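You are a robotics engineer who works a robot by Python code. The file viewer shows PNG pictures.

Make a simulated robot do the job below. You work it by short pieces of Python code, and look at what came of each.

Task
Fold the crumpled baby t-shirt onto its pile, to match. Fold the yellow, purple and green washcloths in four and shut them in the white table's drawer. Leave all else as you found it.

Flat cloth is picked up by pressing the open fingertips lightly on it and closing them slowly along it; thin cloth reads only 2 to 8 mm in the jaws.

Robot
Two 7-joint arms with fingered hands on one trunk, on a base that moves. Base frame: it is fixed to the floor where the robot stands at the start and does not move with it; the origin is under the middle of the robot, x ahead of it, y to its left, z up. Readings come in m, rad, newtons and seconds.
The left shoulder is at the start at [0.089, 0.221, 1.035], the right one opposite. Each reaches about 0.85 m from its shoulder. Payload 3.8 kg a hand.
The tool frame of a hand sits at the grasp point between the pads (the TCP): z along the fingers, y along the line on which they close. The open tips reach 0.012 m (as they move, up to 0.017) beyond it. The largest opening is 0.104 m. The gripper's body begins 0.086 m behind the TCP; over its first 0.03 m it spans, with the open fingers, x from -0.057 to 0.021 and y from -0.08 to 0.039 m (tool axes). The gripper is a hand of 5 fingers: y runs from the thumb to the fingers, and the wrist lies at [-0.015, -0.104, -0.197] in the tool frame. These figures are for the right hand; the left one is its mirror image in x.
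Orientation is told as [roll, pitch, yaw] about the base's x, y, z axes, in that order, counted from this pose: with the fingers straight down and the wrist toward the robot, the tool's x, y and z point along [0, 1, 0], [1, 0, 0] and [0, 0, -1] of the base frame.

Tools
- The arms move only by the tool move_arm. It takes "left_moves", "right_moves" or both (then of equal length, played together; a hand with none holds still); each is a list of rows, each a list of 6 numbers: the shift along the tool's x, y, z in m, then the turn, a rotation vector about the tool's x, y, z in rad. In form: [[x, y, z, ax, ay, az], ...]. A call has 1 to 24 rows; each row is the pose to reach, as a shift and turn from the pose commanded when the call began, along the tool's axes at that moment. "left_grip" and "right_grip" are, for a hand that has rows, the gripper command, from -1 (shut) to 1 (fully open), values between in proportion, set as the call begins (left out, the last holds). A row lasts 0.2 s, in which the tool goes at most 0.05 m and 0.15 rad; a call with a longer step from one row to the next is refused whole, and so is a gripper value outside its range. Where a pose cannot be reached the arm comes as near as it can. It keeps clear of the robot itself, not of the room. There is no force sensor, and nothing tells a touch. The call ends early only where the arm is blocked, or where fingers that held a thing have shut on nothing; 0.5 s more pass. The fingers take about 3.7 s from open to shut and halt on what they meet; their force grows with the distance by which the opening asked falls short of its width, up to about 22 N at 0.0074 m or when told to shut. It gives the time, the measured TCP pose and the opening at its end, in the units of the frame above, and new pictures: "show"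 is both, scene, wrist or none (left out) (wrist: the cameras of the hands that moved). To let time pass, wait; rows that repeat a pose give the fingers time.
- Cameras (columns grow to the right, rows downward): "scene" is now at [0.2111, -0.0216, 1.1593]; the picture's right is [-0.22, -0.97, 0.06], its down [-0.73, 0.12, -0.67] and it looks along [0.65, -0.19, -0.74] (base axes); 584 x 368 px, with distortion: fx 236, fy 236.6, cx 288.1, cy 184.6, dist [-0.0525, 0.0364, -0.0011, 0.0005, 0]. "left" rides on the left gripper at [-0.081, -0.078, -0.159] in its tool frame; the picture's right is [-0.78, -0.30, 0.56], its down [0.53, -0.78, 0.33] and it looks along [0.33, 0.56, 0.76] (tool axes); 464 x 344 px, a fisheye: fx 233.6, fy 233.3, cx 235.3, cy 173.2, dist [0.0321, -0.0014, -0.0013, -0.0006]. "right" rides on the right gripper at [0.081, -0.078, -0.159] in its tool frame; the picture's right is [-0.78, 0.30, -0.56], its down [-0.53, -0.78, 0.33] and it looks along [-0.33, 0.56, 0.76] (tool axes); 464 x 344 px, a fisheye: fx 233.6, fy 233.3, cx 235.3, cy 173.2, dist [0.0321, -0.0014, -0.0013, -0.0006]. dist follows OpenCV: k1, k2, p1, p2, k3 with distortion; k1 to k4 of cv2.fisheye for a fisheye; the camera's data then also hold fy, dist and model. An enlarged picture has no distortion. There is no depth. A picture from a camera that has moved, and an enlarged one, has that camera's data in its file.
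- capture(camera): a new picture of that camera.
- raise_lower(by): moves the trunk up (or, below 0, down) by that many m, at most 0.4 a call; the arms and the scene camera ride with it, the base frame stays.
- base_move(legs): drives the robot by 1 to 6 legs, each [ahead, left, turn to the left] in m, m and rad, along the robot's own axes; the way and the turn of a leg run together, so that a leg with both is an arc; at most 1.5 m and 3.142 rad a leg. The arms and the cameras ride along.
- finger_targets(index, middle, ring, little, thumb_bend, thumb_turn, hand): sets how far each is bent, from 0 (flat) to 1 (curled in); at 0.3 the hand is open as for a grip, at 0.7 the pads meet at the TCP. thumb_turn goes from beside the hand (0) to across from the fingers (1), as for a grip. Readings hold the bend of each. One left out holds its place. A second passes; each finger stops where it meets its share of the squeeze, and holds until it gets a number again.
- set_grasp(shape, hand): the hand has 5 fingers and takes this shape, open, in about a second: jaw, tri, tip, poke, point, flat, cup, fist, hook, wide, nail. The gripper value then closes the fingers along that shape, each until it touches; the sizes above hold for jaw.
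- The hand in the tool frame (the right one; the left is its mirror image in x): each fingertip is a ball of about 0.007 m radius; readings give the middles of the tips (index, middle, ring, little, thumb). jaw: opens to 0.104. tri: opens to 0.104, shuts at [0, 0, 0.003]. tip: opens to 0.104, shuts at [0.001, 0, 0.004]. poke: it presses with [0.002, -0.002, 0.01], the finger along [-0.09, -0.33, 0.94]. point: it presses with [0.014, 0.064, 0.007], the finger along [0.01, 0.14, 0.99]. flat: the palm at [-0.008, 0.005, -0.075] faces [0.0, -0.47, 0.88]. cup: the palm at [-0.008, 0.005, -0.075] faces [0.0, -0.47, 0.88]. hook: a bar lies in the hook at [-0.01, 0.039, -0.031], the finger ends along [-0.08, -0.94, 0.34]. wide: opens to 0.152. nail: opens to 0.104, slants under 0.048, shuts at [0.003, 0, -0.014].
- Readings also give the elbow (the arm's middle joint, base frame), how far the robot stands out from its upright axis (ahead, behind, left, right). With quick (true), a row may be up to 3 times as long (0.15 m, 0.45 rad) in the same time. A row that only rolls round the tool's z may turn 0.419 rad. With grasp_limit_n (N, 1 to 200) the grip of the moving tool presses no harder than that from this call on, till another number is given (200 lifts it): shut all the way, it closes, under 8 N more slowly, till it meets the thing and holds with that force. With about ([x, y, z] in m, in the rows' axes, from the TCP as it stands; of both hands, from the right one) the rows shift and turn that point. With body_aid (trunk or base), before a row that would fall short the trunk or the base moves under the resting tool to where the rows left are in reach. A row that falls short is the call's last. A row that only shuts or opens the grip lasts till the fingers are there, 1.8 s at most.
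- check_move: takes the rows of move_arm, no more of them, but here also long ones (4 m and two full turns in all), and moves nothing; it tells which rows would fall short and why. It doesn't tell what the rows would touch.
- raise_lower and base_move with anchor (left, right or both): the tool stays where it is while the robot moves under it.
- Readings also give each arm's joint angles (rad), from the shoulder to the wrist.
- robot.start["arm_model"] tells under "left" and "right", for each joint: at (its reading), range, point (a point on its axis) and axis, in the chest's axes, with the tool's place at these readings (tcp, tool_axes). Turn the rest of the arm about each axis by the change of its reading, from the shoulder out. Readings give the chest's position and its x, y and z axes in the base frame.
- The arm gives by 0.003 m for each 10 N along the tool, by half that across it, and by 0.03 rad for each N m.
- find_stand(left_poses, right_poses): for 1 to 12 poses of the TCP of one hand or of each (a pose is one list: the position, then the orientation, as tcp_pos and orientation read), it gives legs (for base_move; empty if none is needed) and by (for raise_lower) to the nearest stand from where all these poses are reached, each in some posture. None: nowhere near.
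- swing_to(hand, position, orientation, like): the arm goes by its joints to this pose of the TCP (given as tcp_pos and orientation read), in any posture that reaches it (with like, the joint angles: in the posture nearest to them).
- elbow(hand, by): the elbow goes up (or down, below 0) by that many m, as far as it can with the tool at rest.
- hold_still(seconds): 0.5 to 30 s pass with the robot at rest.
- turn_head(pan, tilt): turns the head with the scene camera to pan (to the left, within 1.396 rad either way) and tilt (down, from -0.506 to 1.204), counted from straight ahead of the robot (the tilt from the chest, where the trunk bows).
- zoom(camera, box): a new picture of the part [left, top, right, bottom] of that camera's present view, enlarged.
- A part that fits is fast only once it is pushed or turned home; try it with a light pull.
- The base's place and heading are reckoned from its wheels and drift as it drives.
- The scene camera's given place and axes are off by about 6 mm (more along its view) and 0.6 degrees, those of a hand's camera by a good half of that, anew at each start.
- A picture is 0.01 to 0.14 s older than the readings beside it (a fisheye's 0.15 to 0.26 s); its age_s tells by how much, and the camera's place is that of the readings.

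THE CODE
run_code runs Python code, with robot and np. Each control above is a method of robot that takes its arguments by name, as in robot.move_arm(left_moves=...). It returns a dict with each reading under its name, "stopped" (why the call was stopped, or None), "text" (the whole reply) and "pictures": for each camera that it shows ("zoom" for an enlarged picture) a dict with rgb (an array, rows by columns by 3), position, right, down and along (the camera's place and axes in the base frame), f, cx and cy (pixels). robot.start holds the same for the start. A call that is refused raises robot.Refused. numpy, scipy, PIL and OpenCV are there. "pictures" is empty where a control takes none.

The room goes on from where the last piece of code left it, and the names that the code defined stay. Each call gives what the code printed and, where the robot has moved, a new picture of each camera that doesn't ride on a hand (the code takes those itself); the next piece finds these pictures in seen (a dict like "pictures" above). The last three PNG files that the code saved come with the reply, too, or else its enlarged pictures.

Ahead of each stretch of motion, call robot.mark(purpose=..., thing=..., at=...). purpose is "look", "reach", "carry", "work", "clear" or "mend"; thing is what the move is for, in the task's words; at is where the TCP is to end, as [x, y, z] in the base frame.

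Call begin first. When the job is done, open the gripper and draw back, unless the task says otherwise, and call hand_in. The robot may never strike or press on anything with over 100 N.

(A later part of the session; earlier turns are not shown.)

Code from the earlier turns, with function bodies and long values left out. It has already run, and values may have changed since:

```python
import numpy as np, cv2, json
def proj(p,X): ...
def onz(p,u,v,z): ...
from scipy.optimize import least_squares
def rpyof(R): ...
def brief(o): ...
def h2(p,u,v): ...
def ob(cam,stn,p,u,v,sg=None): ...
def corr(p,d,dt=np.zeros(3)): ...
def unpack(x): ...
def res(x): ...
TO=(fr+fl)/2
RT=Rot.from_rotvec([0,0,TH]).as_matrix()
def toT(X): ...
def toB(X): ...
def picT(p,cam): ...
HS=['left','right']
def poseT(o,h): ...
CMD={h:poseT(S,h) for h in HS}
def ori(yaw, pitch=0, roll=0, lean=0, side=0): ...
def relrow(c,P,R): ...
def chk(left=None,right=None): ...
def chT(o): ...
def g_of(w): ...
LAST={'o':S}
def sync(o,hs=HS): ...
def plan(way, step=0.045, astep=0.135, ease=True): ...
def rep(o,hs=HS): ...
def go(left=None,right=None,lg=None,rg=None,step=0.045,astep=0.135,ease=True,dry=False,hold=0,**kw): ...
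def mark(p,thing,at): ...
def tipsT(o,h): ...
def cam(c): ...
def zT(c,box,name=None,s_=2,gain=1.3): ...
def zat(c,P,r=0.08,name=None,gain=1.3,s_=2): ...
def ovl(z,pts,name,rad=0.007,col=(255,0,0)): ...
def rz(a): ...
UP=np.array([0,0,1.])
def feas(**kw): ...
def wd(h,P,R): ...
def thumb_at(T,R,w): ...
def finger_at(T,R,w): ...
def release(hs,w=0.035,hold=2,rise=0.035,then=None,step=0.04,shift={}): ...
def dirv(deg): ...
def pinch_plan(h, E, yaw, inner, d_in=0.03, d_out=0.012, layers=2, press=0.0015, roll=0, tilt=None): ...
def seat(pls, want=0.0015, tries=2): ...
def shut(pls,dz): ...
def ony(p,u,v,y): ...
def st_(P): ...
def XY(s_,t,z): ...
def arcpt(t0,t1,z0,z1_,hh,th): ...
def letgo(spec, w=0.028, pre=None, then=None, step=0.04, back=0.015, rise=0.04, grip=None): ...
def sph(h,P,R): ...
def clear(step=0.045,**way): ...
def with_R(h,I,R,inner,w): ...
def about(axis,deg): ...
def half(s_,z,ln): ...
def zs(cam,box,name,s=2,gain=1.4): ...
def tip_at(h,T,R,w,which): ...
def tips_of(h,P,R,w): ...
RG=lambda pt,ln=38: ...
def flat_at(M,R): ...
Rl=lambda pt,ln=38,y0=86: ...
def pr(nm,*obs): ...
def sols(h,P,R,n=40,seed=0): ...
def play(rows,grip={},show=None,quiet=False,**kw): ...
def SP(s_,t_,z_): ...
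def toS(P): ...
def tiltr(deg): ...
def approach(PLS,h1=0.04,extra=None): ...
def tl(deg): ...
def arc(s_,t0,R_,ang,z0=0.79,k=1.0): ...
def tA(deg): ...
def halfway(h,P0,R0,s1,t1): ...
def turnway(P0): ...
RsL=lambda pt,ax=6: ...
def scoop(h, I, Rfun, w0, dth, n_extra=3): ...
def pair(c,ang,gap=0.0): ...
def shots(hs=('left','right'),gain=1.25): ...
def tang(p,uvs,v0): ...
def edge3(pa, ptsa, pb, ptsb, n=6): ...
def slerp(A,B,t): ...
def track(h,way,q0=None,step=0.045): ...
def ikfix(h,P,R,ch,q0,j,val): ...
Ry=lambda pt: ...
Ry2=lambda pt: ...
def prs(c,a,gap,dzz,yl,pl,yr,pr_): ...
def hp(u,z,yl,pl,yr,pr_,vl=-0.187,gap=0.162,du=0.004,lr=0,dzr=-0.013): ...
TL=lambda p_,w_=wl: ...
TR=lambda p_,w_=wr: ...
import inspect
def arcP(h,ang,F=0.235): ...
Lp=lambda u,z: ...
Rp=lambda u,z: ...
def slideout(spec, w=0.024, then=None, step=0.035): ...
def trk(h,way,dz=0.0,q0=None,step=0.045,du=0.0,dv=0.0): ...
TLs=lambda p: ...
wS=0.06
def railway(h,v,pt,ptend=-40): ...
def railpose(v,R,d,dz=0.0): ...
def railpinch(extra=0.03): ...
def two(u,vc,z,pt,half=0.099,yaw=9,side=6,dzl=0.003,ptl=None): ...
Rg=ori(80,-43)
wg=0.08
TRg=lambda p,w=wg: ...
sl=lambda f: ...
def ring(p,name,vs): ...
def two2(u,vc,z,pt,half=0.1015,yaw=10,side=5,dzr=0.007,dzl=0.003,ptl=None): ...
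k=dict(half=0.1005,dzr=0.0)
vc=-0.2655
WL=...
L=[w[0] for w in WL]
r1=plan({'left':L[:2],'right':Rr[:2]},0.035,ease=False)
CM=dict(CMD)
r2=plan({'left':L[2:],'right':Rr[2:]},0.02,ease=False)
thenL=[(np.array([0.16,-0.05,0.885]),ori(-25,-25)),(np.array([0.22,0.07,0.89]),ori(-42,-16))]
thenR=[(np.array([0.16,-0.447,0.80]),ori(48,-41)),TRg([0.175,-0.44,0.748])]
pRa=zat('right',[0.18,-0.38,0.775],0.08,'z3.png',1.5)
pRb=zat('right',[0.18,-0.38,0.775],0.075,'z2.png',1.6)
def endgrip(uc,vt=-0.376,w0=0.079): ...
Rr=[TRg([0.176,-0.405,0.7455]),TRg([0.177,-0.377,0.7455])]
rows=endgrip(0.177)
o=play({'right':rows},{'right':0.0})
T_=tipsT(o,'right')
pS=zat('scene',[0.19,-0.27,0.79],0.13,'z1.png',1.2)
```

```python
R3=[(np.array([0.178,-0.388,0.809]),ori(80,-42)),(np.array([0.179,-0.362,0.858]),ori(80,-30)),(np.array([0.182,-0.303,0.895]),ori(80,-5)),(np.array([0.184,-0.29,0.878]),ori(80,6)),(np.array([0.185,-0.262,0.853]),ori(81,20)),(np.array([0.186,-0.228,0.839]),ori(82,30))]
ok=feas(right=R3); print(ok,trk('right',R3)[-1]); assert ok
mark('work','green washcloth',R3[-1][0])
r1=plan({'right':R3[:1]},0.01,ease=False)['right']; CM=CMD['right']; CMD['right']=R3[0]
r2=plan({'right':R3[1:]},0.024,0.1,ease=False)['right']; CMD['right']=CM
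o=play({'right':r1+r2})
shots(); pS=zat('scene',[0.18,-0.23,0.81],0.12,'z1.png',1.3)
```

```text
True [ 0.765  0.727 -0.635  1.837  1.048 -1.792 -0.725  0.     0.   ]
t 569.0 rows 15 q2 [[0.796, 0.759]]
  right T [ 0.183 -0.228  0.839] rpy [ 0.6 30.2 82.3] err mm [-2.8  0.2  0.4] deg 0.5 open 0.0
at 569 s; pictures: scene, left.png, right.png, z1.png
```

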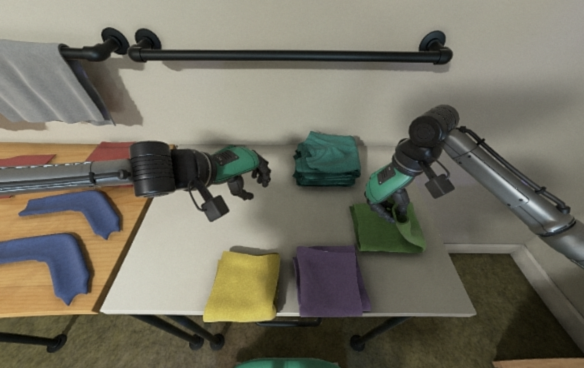

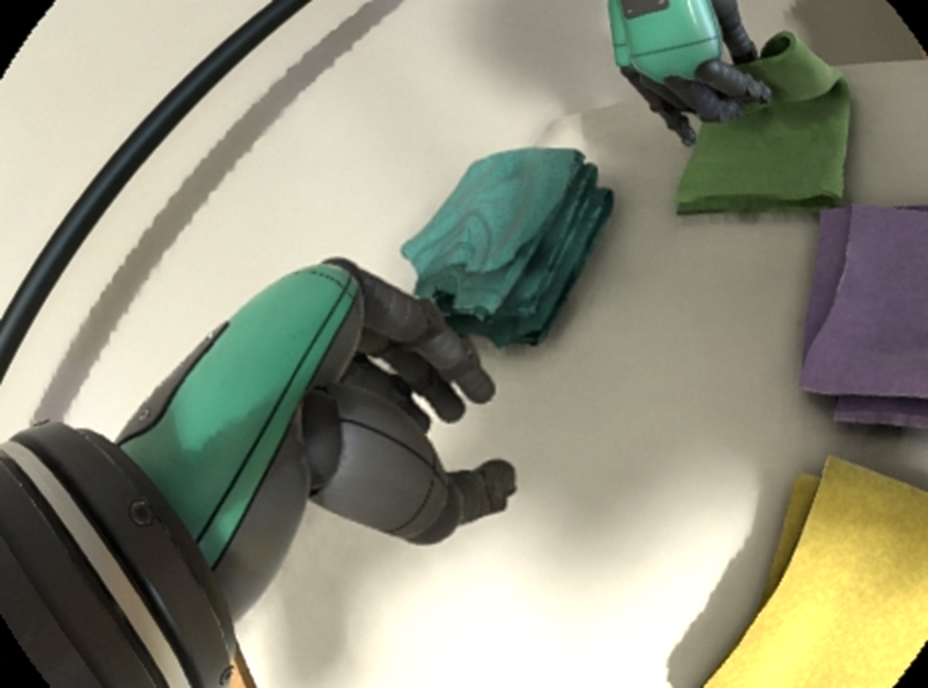

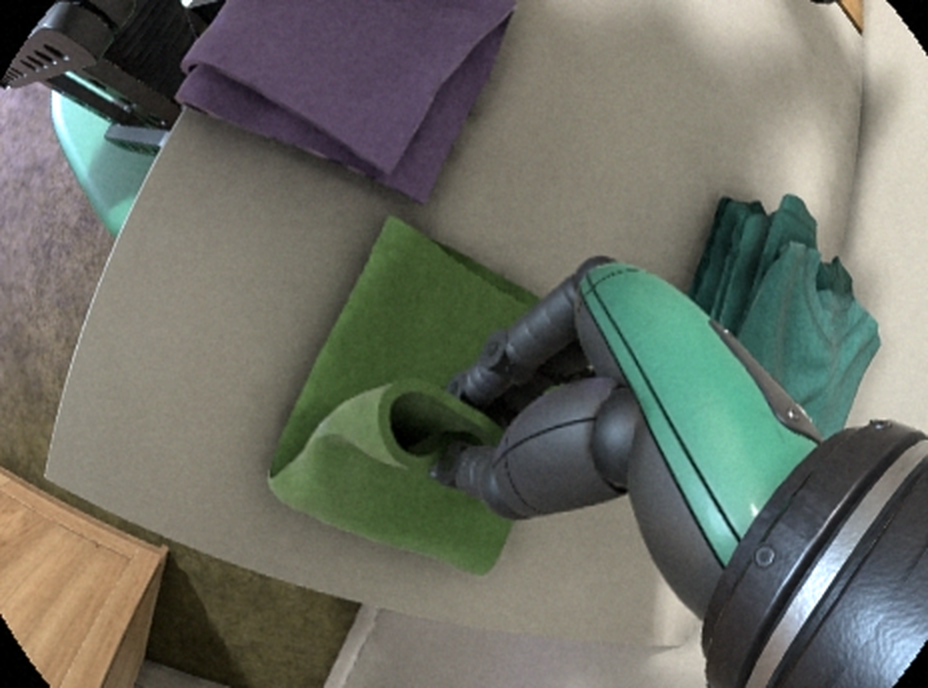

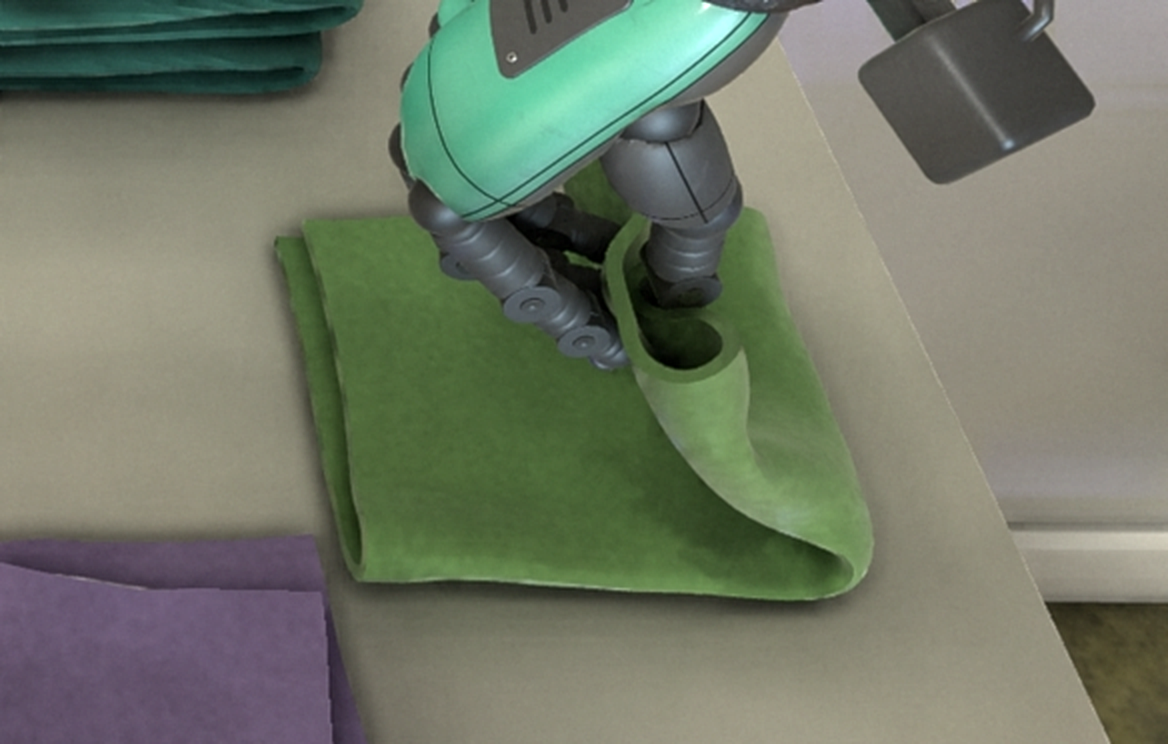

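```python
E=[onz(pS,*q) for q in [(305,220,0.791),(276,238,0.787),(360,580,0.793),(872,550,0.795),(762,215,0.795)]]; print(np.round(E,3))
vL=np.mean([e[1] for e in E[:3]]); vF=vL-0.031; print(vL,vF)
R4=[(np.array([0.187,(vF-0.228)/2,0.831]),ori(83,38)),(np.array([0.187,vF,0.825]),ori(84,47))]
assert feas(right=R4)
mark('work','green washcloth',R4[-1][0])
o=go(right=R4,step=0.015,astep=0.08); print(tipsT(o,'right').round(3))
pS=zat('scene',[0.18,-0.23,0.81],0.12,'z2.png',1.3)
P,R=CMD['right']; y=R[:,1]; w=0.028
rows=[(P-y*min(w,0.0056*i+0.005)/2+y*0.0025+UP*(-0.001*i),R) for i in range(1,5)]; Q=rows[-1][0]
rows+=[(Q+np.array(d),ori(84,pt)) for d,pt in [((0,0.012,-0.002),47),((0,0.03,-0.001),46),((0,0.05,0.005),43),((0,0.062,0.02),38),((0,0.064,0.045),31)]]
assert chk(right=rows).startswith('every'); clear(right=[rows[3],rows[-2]])
mark('clear','green washcloth',rows[-1][0])
o=play({'right':rows},{'right':w})
shots(('right',)); pS=zat('scene',[0.18,-0.23,0.81],0.12,'z1.png',1.3)
```

```text
[[ 0.25  -0.163  0.791]
 [ 0.245 -0.153  0.787]
 [ 0.121 -0.156  0.793]
 [ 0.13  -0.305  0.795]
 [ 0.25  -0.314  0.795]]
-0.15721156125361382 -0.18821156125361382
t 570.7 rows 5 q2 [[1.045, 0.604]]
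  right T [ 0.184 -0.188  0.826] rpy [ 0.8 47.  84.5] err mm [-2.9  0.2  0.6] deg 0.6 open 0.0
[[ 0.177 -0.188  0.821]
 [ 0.195 -0.19   0.82 ]
 [ 0.21  -0.19   0.825]
 [ 0.231 -0.154  0.802]
 [ 0.184 -0.199  0.833]]
hands 0.076 1 [1, 2] rail/cloths (0.125, 1, 1) table (0.043, 0, 9) rows 2
t 573.4 rows 9 q2 [[1.08, 0.606]]
  right T [ 0.185 -0.131  0.875] rpy [ 0.7 31.1 84.6] err mm [-1.7  0.6  0.6] deg 0.6 open 0.0283
at 573 s; pictures: scene, z2.png, right.png, z1.png
```

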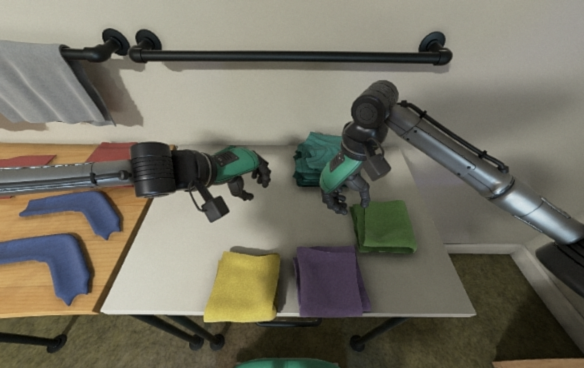

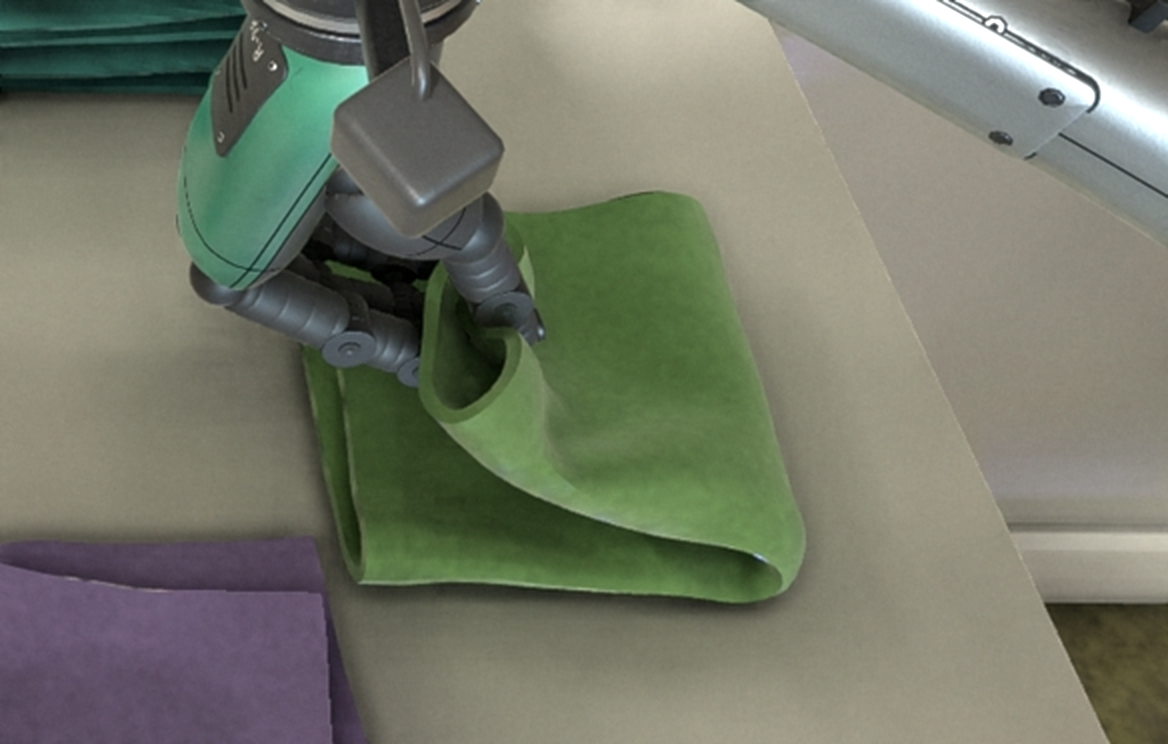

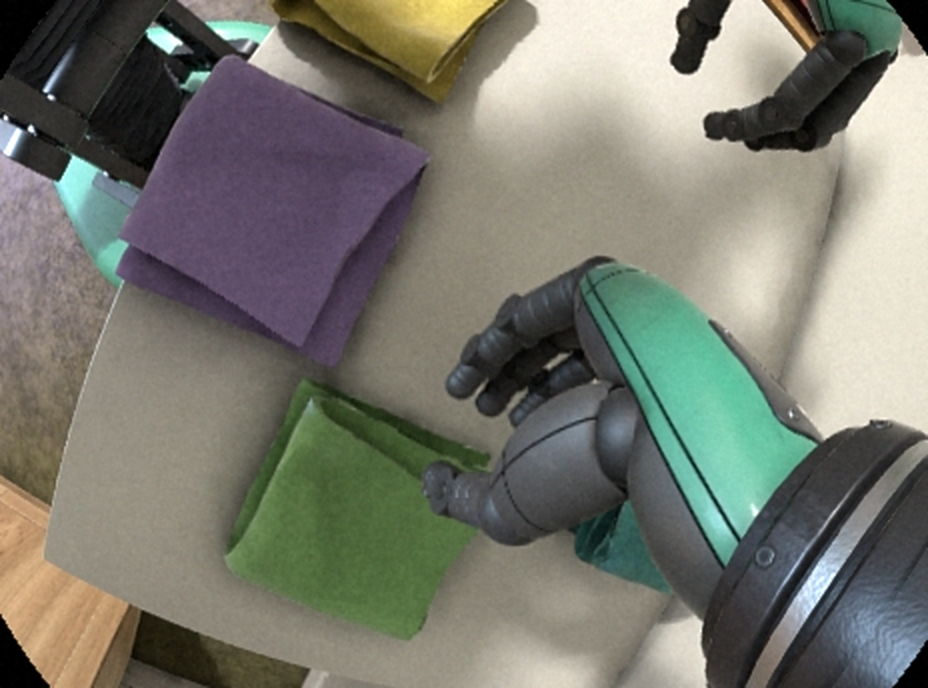

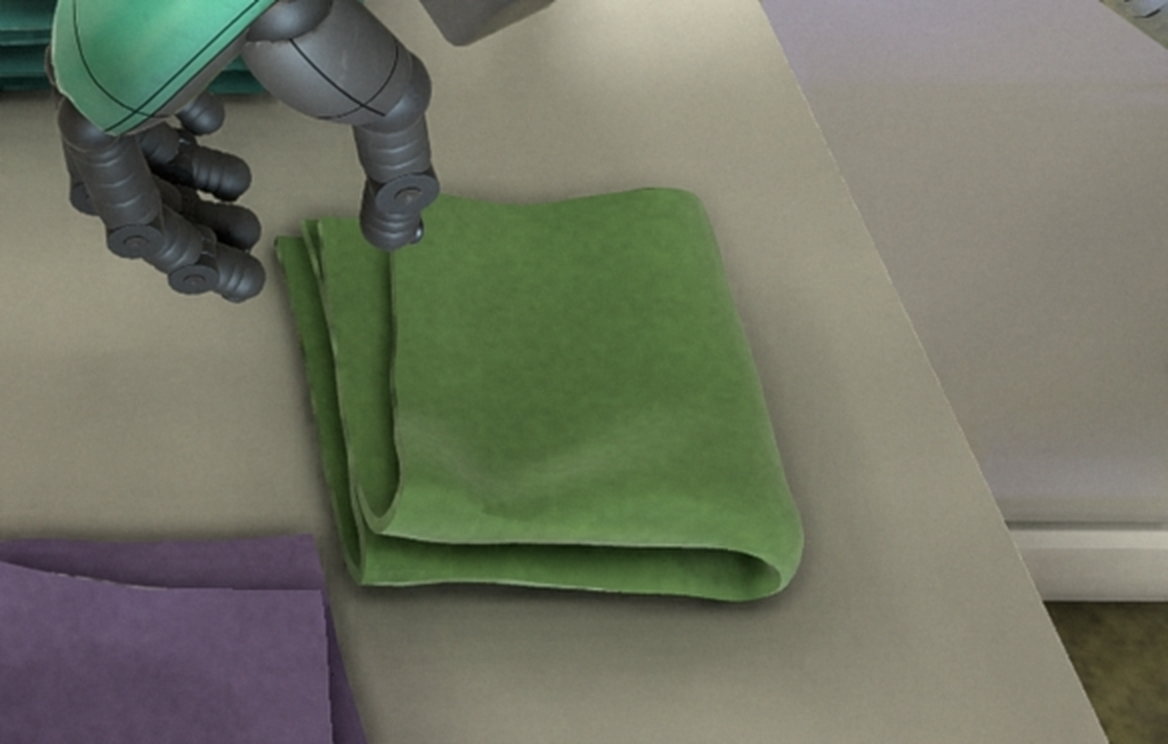

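```python
print([onz(pS,*q).round(3) for q in [(276,240,0.787),(305,222,0.791),(322,222,0.796),(392,250,0.803),(380,532,0.805),(360,582,0.793),(800,560,0.797),(698,195,0.8)]])
print(o['stands out'],o['robot x, y, heading'],toT([*o['robot x, y, heading'][:2],0]),chT(o)[0])
print([l for l in o['text'].split('\n') if 'stands' in l])
pS=zat('scene',[0.0,0.0,0.70],0.16,'z1.png',1.6)
pR=zat('right',[-0.15,0.0,0.6],0.3,'z2.png',1.6)
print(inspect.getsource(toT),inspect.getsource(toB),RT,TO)
```

```text
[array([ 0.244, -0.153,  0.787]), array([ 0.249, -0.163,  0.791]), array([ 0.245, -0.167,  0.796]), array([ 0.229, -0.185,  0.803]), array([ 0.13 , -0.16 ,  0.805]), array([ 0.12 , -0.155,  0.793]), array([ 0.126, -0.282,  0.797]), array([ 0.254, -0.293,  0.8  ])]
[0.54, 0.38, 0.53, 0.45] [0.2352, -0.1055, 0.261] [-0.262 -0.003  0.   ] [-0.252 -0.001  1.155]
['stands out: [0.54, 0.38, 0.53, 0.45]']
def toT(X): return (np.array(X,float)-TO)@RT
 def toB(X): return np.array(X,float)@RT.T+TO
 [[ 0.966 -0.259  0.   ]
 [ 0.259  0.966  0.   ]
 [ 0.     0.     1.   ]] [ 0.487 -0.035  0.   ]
at 573 s; pictures: z1.png, z2.png
```

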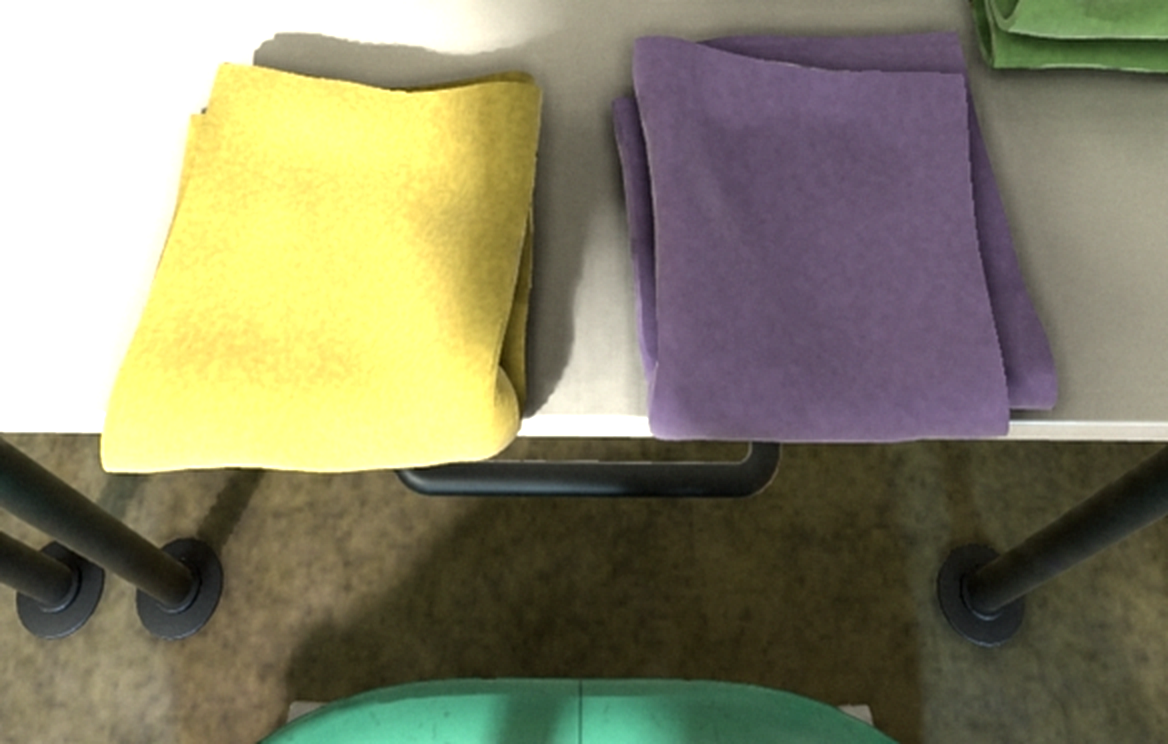

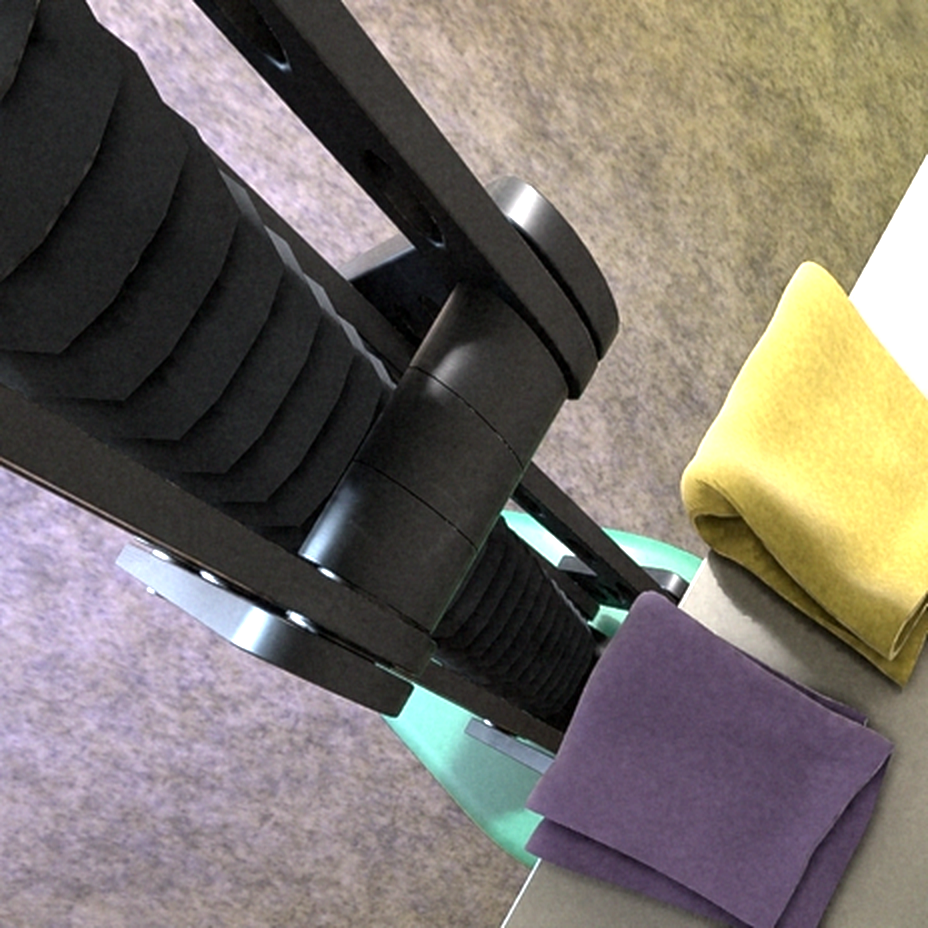

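```python
def symm(p,a,b,vc=-0.003):
    f=lambda x: np.r_[proj(p,[x[0],vc+x[2],x[1]])[0]-np.array(a),proj(p,[x[0],vc-x[2],x[1]])[0]-np.array(b)]
    s=least_squares(f,[-0.12,0.7,0.05]); return s.x.round(3),np.abs(s.fun).max().round(1)
print(symm(pR,(565,400),(435,635))); print(symm(pR,(465,285),(300,550))); print(symm(pR,(578,397),(418,675))); print(symm(pR,(618,335),(398,715)))
print(pR['position'])
def poseB(P,R): return [float(x) for x in np.r_[toB(P),rpyof(RT@R)]]
print(poseB(*CMD['right']),o['right_tcp_pos'],o['right_orientation'])
```

```text
(array([-0.106,  0.727,  0.074]), np.float64(3.4))
(array([-0.137,  0.755,  0.073]), np.float64(0.8))
(array([-0.122,  0.699,  0.096]), np.float64(1.6))
(array([-0.1  ,  0.73 ,  0.121]), np.float64(1.6))
[ 0.11  -0.109  1.049]
[0.70139427546463, -0.11406723607003319, 0.8741911614581346, 1.1102230246251565e-16, 0.5410520681182422, 1.7280854899994336] [0.6996, -0.1139, 0.8748] [0.012, 0.543, 1.738]
at 573 s; pictures: none, as the robot has not moved
```

```python
Rl0=ori(-15,0)
L=[(np.array([0.215,0.03,0.895]),ori(-38,-14)),(np.array([0.195,-0.14,0.875]),ori(-22,-6)),(np.array([0.187,-0.226,0.835]),Rl0),(np.array([0.187,-0.228,0.8045]),Rl0)]
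Rr=[(np.array([0.19,-0.24,0.90]),ori(70,10)),(np.array([0.20,-0.40,0.905]),ori(50,-12)),(np.array([0.20,-0.47,0.89]),ori(38,-25)),(np.array([0.195,-0.49,0.885]),ori(34,-29))]
P0=np.array([0.187,-0.228,0.804]); P1=np.array([0.04,-0.245,0.804])
sl=lambda f:(np.array([P0[0]+(P1[0]-P0[0])*f,np.interp(f,[0,0.25,0.6,1],[-0.228,-0.252,-0.256,-0.245]),0.804]),ori(-15-85*f,0))
Ls=[sl(f) for f in (0.25,0.5,0.75,1)]
print(feas(left=L,right=Rr),feas(left=L+Ls)); clear(left=L+Ls,right=Rr+[Rr[-1]]*4)
for h,w in (('left',L+Ls),('right',Rr)):
    t=trk(h,w); print(h,t[:,7].max().round(4),t[:,8].max().round(3),'qmin',t[:,:7].min(0).round(2),'qmax',t[:,:7].max(0).round(2))
```

```text
True True
hands 0.102 0 [1, 2] rail/cloths (0.125, 0, 1) table (0.034, 11, 1) rows 23
left 0.0 0.0 qmin [ 1.45 -0.19 -1.85  1.33  0.61 -1.3  -0.14] qmax [ 1.69  0.98 -1.71  2.18  1.45 -0.64  1.47]
right 0.0001 0.001 qmin [ 0.41  0.67 -2.22  1.54  1.19 -1.74 -1.65] qmax [ 2.01  1.78 -0.39  1.92  2.84 -0.74 -0.48]
at 573 s; pictures: scene
```

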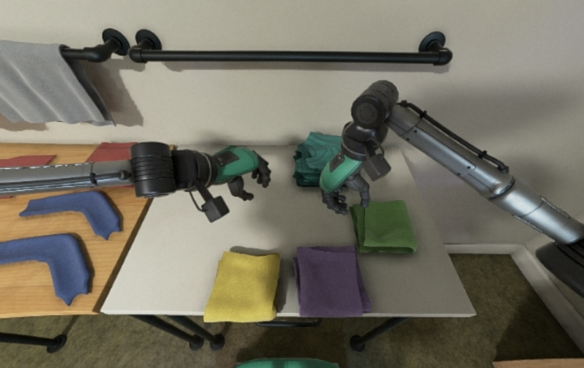

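```python
Rr=[(np.array([0.185,-0.23,0.895]),ori(80,8)),(np.array([0.18,-0.36,0.885]),ori(76,-22)),(np.array([0.17,-0.43,0.865]),ori(68,-38)),(np.array([0.165,-0.445,0.86]),ori(64,-41))]
ok=feas(left=L,right=Rr); clear(left=L+Ls,right=Rr+[Rr[-1]]*4)
t=trk('right',Rr); print(t[:,7].max().round(4),'qmin',t[:,:7].min(0).round(2),'qmax',t[:,:7].max(0).round(2))
assert ok and t[:,1].max()<1.45
mark('reach','green washcloth',L[-1][0])
o=go(left=L,right=Rr,lg=wS,step=0.04,astep=0.13)
print(tipsT(o,'left').round(3))
pL=zat('left',[0.187,-0.228,0.80],0.10,'z2.png',1.3)
```

```text
hands 0.103 0 [1, 2] rail/cloths (0.125, 0, 1) table (0.034, 11, 1) rows 23
0.0 qmin [ 0.08  0.68 -0.91  1.13  1.21 -1.73 -1.73] qmax [ 1.04  1.23  0.12  1.91  2.44 -1.29 -0.51]
t 576.6 rows 13 q2 [[1.302, -0.182], [0.066, 1.077]]
  left T [ 0.186 -0.229  0.804] rpy [ -0.1   0.  -15.1] err mm [-0.5 -0.5 -0.2] deg 0.2 open 0.0596
  right T [ 0.162 -0.445  0.86 ] rpy [  0.6 -40.8  63.7] err mm [-2.7 -0.5 -0.2] deg 0.5 open 0.0283
[[ 0.221 -0.244  0.8  ]
 [ 0.226 -0.228  0.8  ]
 [ 0.231 -0.211  0.804]
 [ 0.236 -0.197  0.816]
 [ 0.15  -0.217  0.802]]
at 577 s; pictures: scene, z2.png
```

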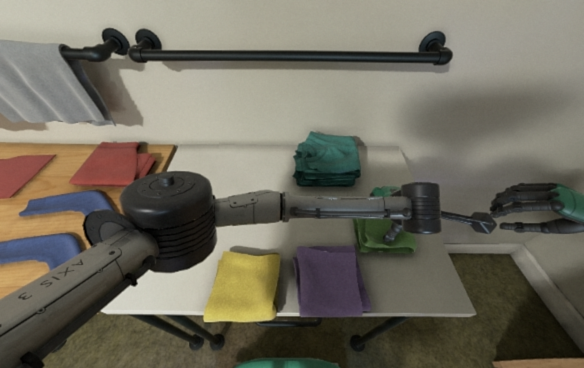

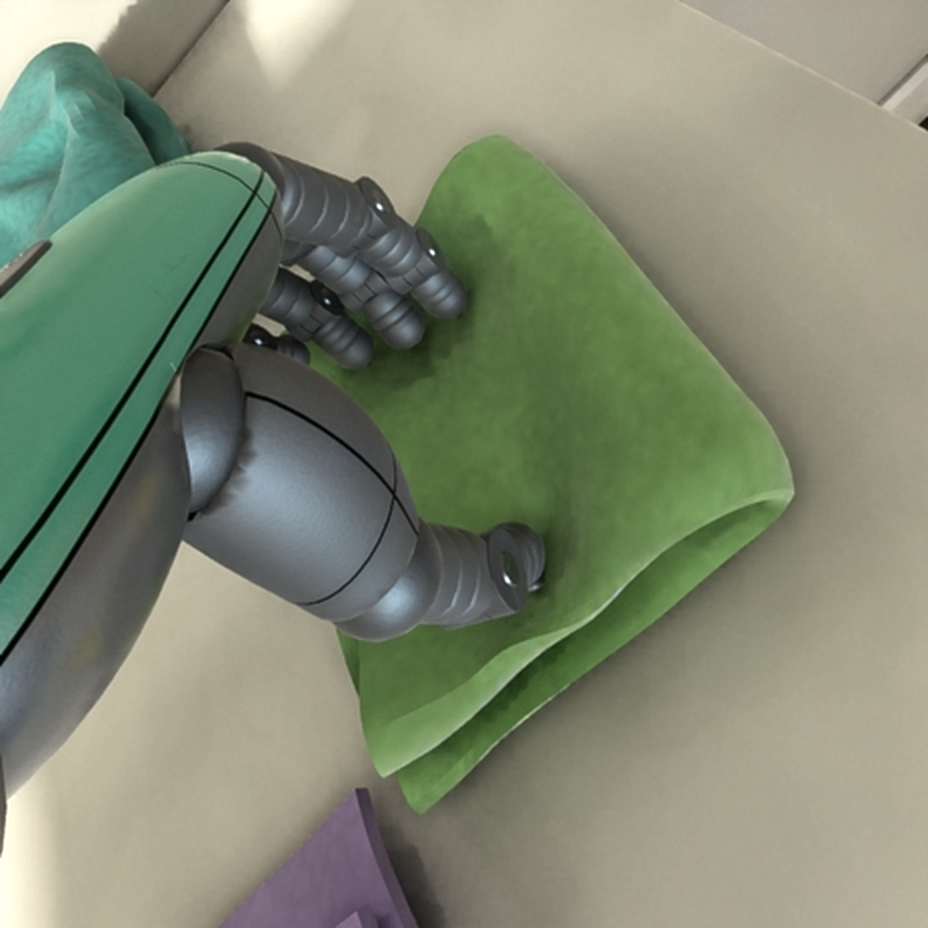

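```python
Lb=[(np.array([0.042,-0.243,0.826]),ori(-99,0)),(np.array([0.10,-0.15,0.885]),ori(-78,-6)),(np.array([0.20,0.02,0.905]),ori(-45,-14)),(np.array([0.26,0.16,0.91]),ori(-20,-22))]
ok=feas(left=Ls+Lb); t=trk('left',Ls+Lb); print(ok,t[:,7].max().round(4),'qmin',t[:,:7].min(0).round(2),'qmax',t[:,:7].max(0).round(2)); assert ok
mark('carry','green washcloth',Ls[-1][0])
o=go(left=Ls,step=0.025,astep=0.115)
pL=zat('left',Ls[-1][0],0.11,'z2.png',1.3)
mark('clear','green washcloth',Lb[-1][0])
o=go(left=Lb,step=0.045)
pS=zat('scene',[0.05,-0.08,0.79],0.2,'z1.png',1.2)
```

```text
True 0.0 qmin [ 1.19 -0.18 -1.71  1.33  0.44 -1.29 -0.15] qmax [ 1.45  1.24 -1.33  2.22  1.33 -0.73  1.32]
t 579.9 rows 14 q2 [[1.272, -0.021]]
  left T [ 0.04  -0.246  0.804] rpy [  -0.2   -0.5 -100. ] err mm [ 0.4 -0.7  0.2] deg 0.5 open 0.0606
t 583.1 rows 13 q2 [[1.054, 1.223]]
  left T [0.26  0.161 0.907] rpy [ -0.1 -21.9 -20. ] err mm [-0.3  0.6 -3.4] deg 0.2 open 0.0596
at 583 s; pictures: scene, z2.png, z1.png
```

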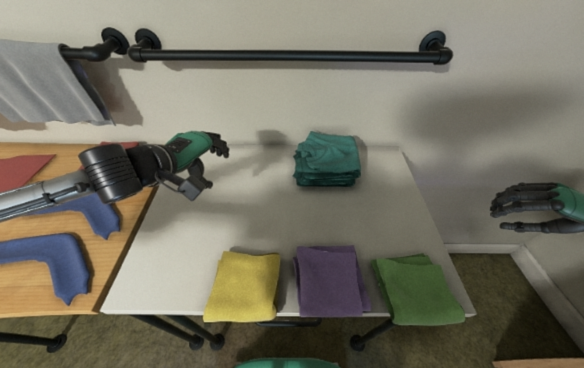

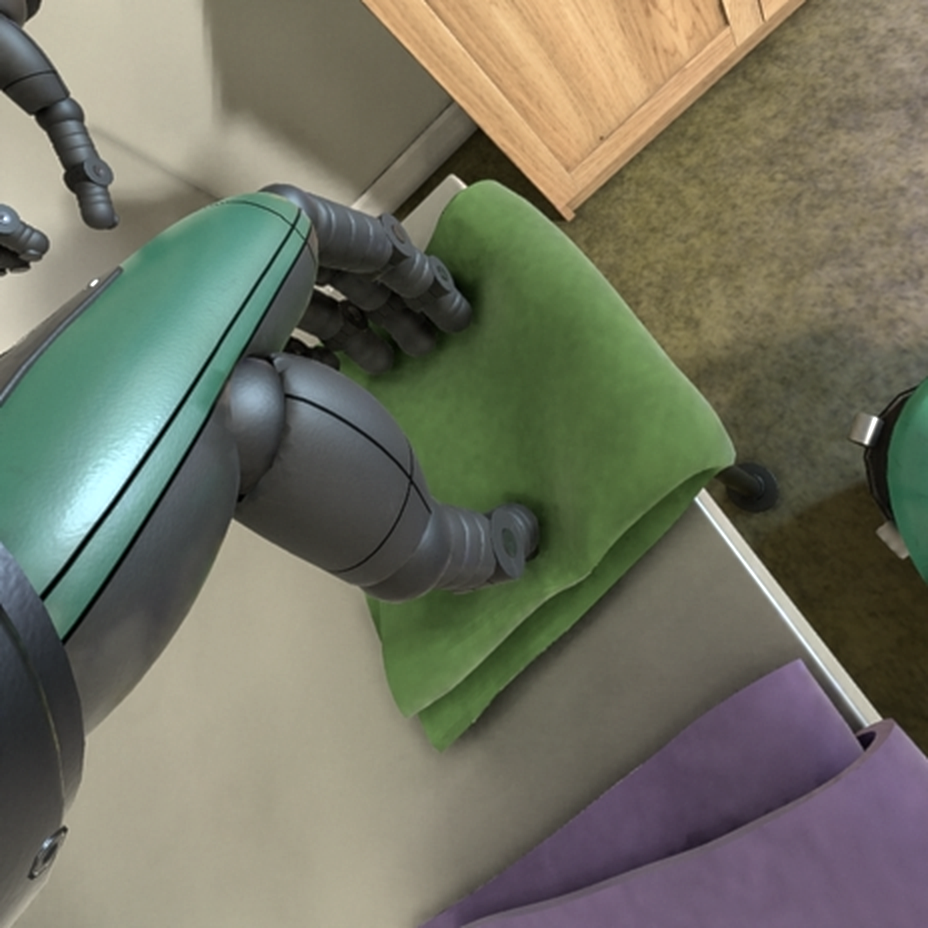

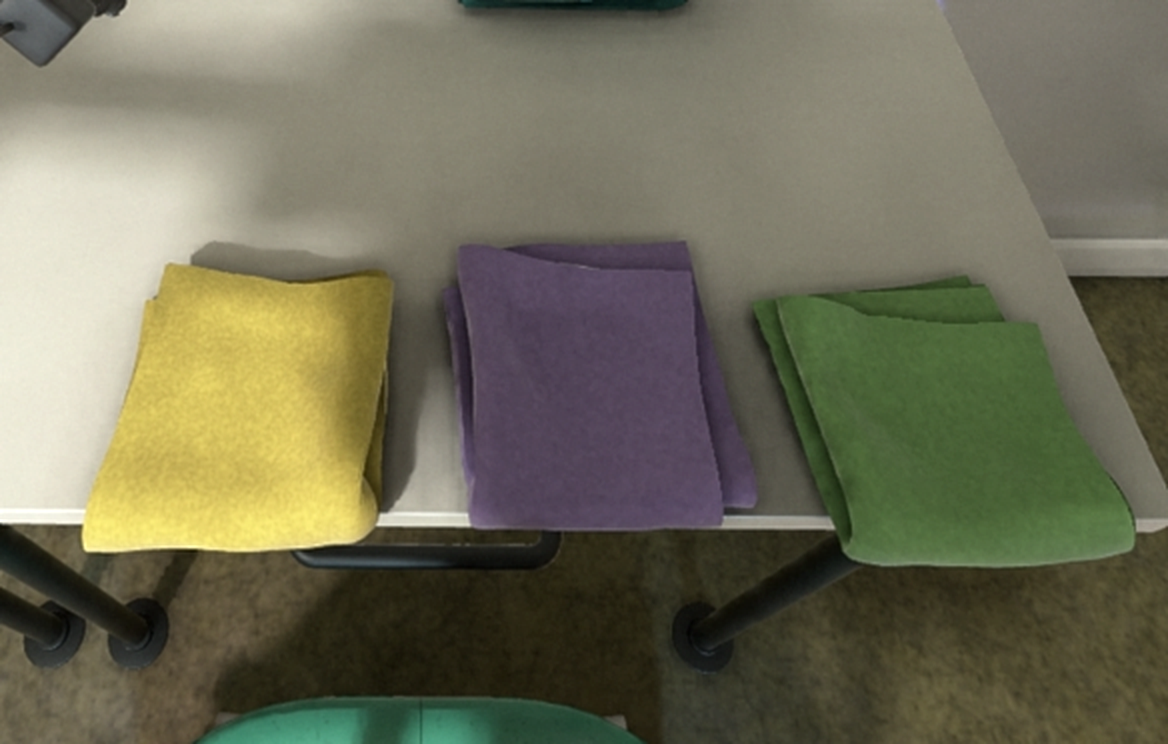

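```python
pR=zat('right',[0.06,-0.29,0.795],0.08,'z2.png',1.4)
pS=zat('scene',[0.06,-0.26,0.795],0.08,'z1.png',1.4)
pL=zat('left',[0.06,-0.17,0.795],0.14,'z3.png',1.3)
```

```text
Traceback (most recent call last):
  File "code310", line 3, in <module>
    pL=zat('left',[0.06,-0.17,0.795],0.14,'z3.png',1.3)
  File "code19", line 60, in zat
    return zT(c,[max(0,uv[0]-kx),max(0,uv[1]-k),min(W,uv[0]+kx),min(H,uv[1]+k)],name,s_,gain)
  File "code19", line 56, in zT
    def zT(c,box,name=None,s_=2,gain=1.3): return picT(zs(c,[int(x) for x in box],name or 'tmp.png',s_,gain),c)
                                                       ~~^^^^^^^^^^^^^^^^^^^^^^^^^^^^^^^^^^^^^^^^^^^^^^^^^^^
  File "code94", line 3, in zs
    z=robot.zoom(camera=cam,box=box)['pictures']['zoom']
      ~~~~~~~~~~^^^^^^^^^^^^^^^^^^^^
Refused: 487 is not a number from 0 to 464
at 583 s; pictures: z2.png, z1.png
```

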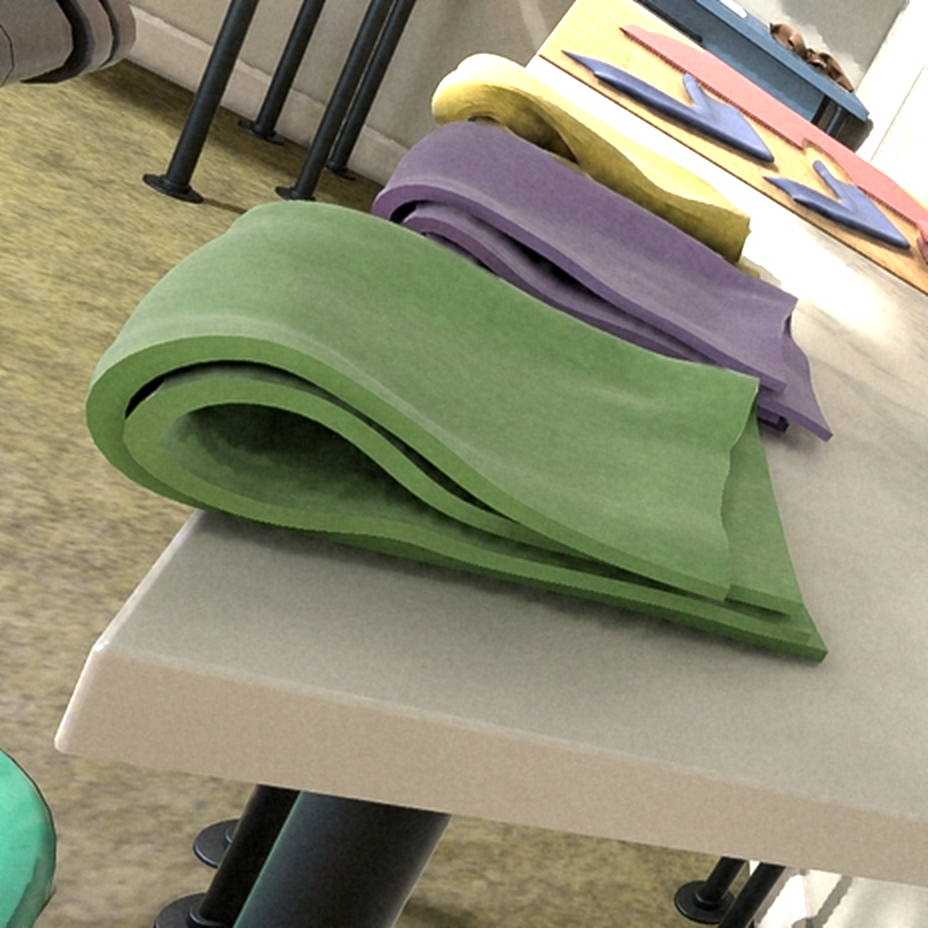

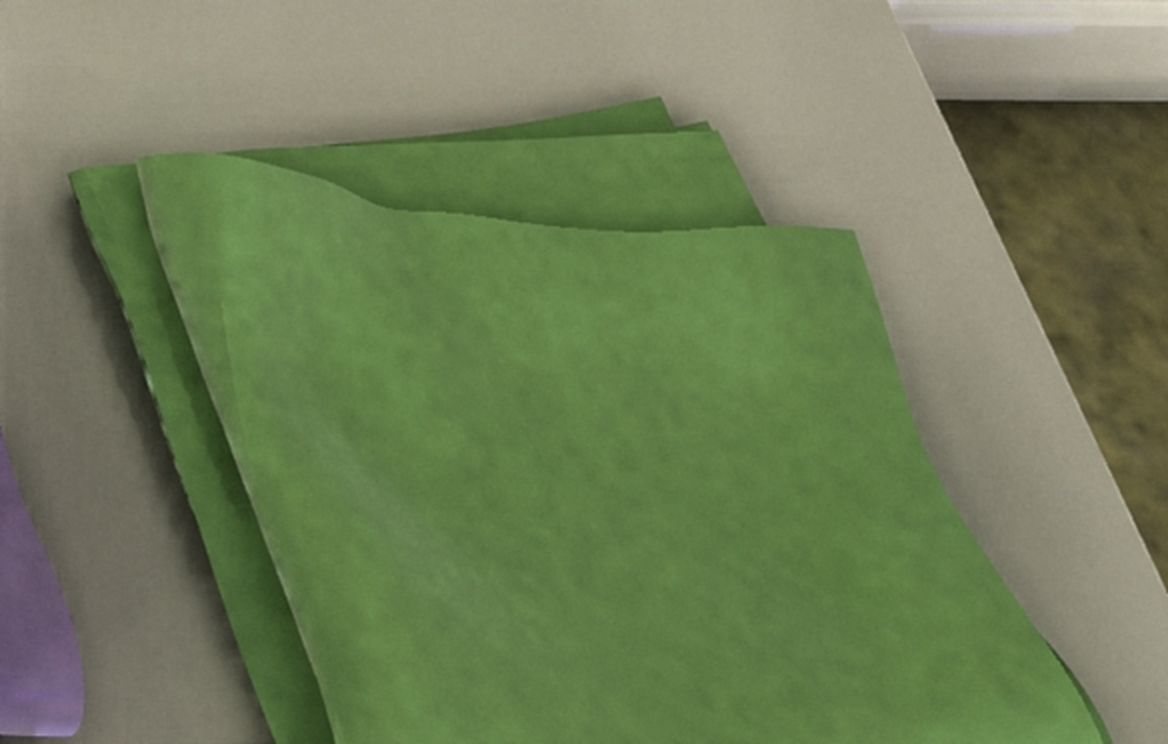

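```python
a=pr('bottom',(pR,826,653),(pS,661,97)); b=pr('2nd',(pR,812,636),(pS,708,122)); c=pr('3rd',(pR,802,604),(pS,717,130)); d=pr('top',(pR,729,588),(pS,855,230))
print(np.linalg.norm((a-d)[:2]))
print([ony(pR,*q,-0.31).round(3) for q in [(87,410),(230,338),(200,510)]])
```

```text
bottom [ 0.121 -0.3    0.784] [0.7 0.7]
2nd [ 0.113 -0.304  0.79 ] [1. 1.]
3rd [ 0.108 -0.301  0.796] [0.6 0.6]
top [ 0.086 -0.316  0.802] [0.9 0.9]
0.03777194726248569
[array([-0.014, -0.31 ,  0.792]), array([-0.002, -0.31 ,  0.815]), array([ 0.003, -0.31 ,  0.778])]
at 583 s; pictures: none, as the robot has not moved
```

```python
mark('reach',"white table's drawer",[0.003,0.01,0.687])
o=robot.base_move(legs=[[-0.30,0.0,0.0]]); LAST['o']=o; sync(o); brief(o); rep(o); print(toT([*o['robot x, y, heading'][:2],0]))
shots(); pS=zat('scene',[0.02,0.0,0.72],0.22,'z1.png',1.4)
```

```text
t 585.3 stopped None
  left [0.4122, 0.1099, 0.9056] [-0.002, -0.379, -0.092] open 0.0596 q [1.054, 1.223, -1.19, 2.215, 0.45, -0.747, 1.0]
  right [0.4725, -0.5008, 0.8594] [0.014, -0.71, 1.37] open 0.0283 q [0.061, 1.079, 0.11, 1.147, 2.473, -1.517, -1.733]
  base [-0.0508, -0.1755, 0.256] chest [-0.0405, -0.1767, 1.1543] [0.9577, 0.2513, -0.1401] trunk [-0.227, 0.229]
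  left T [-0.035  0.159  0.906] rpy [ -0.1 -21.7 -20.3] err mm [0. 0. 0.] deg 0.0 open 0.0596
  right T [-0.135 -0.446  0.859] rpy [  0.8 -40.7  63.5] err mm [0. 0. 0.] deg 0.0 open 0.0283
[-0.556  0.004  0.   ]
at 585 s; pictures: scene, left.png, right.png, z1.png
```

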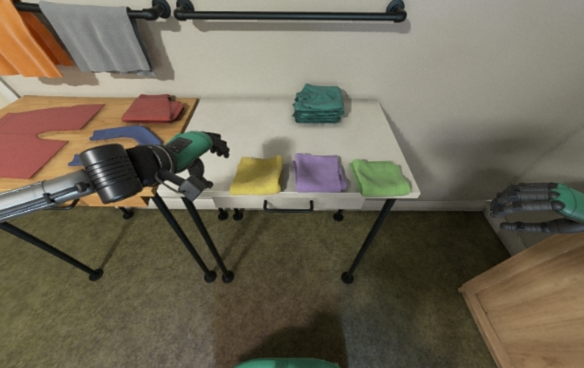

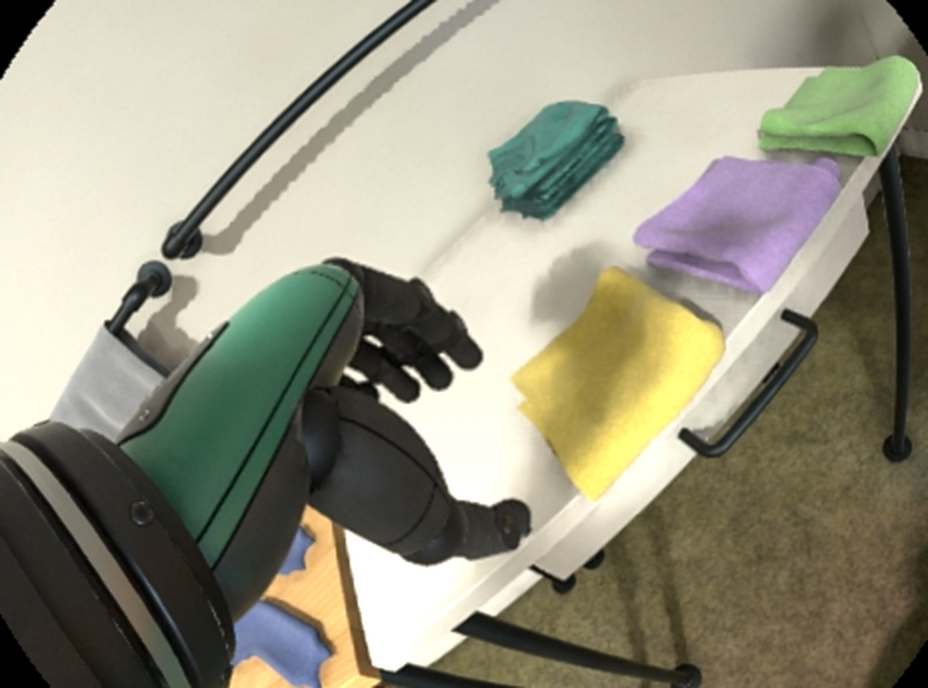

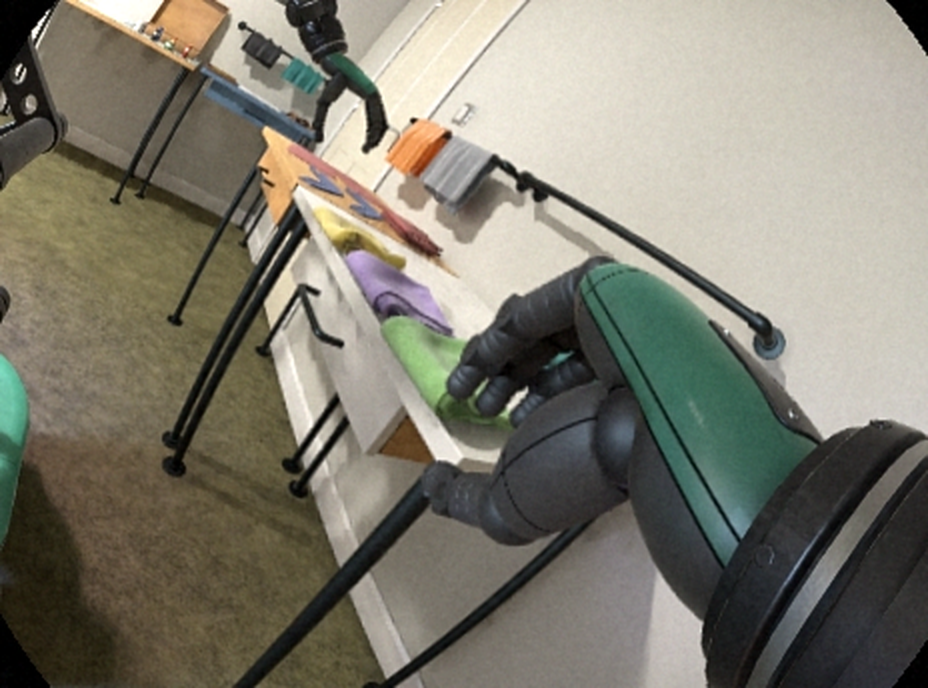

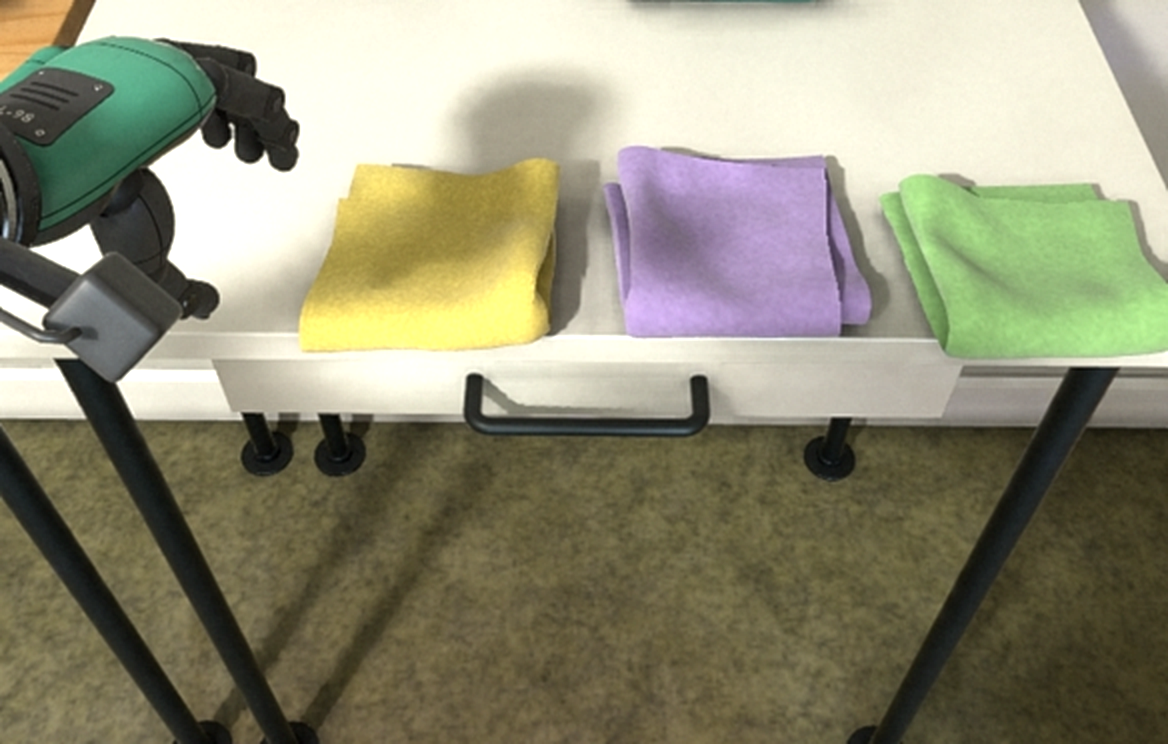

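```python
pS=zat('scene',[0.02,0.0,0.72],0.15,'z1.png',1.4)
pL=zat('left',[0.02,0.0,0.71],0.13,'z3.png',1.4)
pR=zat('right',[0.02,-0.06,0.70],0.13,'z2.png',1.4)
```

```text
at 585 s; pictures: z1.png, z3.png, z2.png
```

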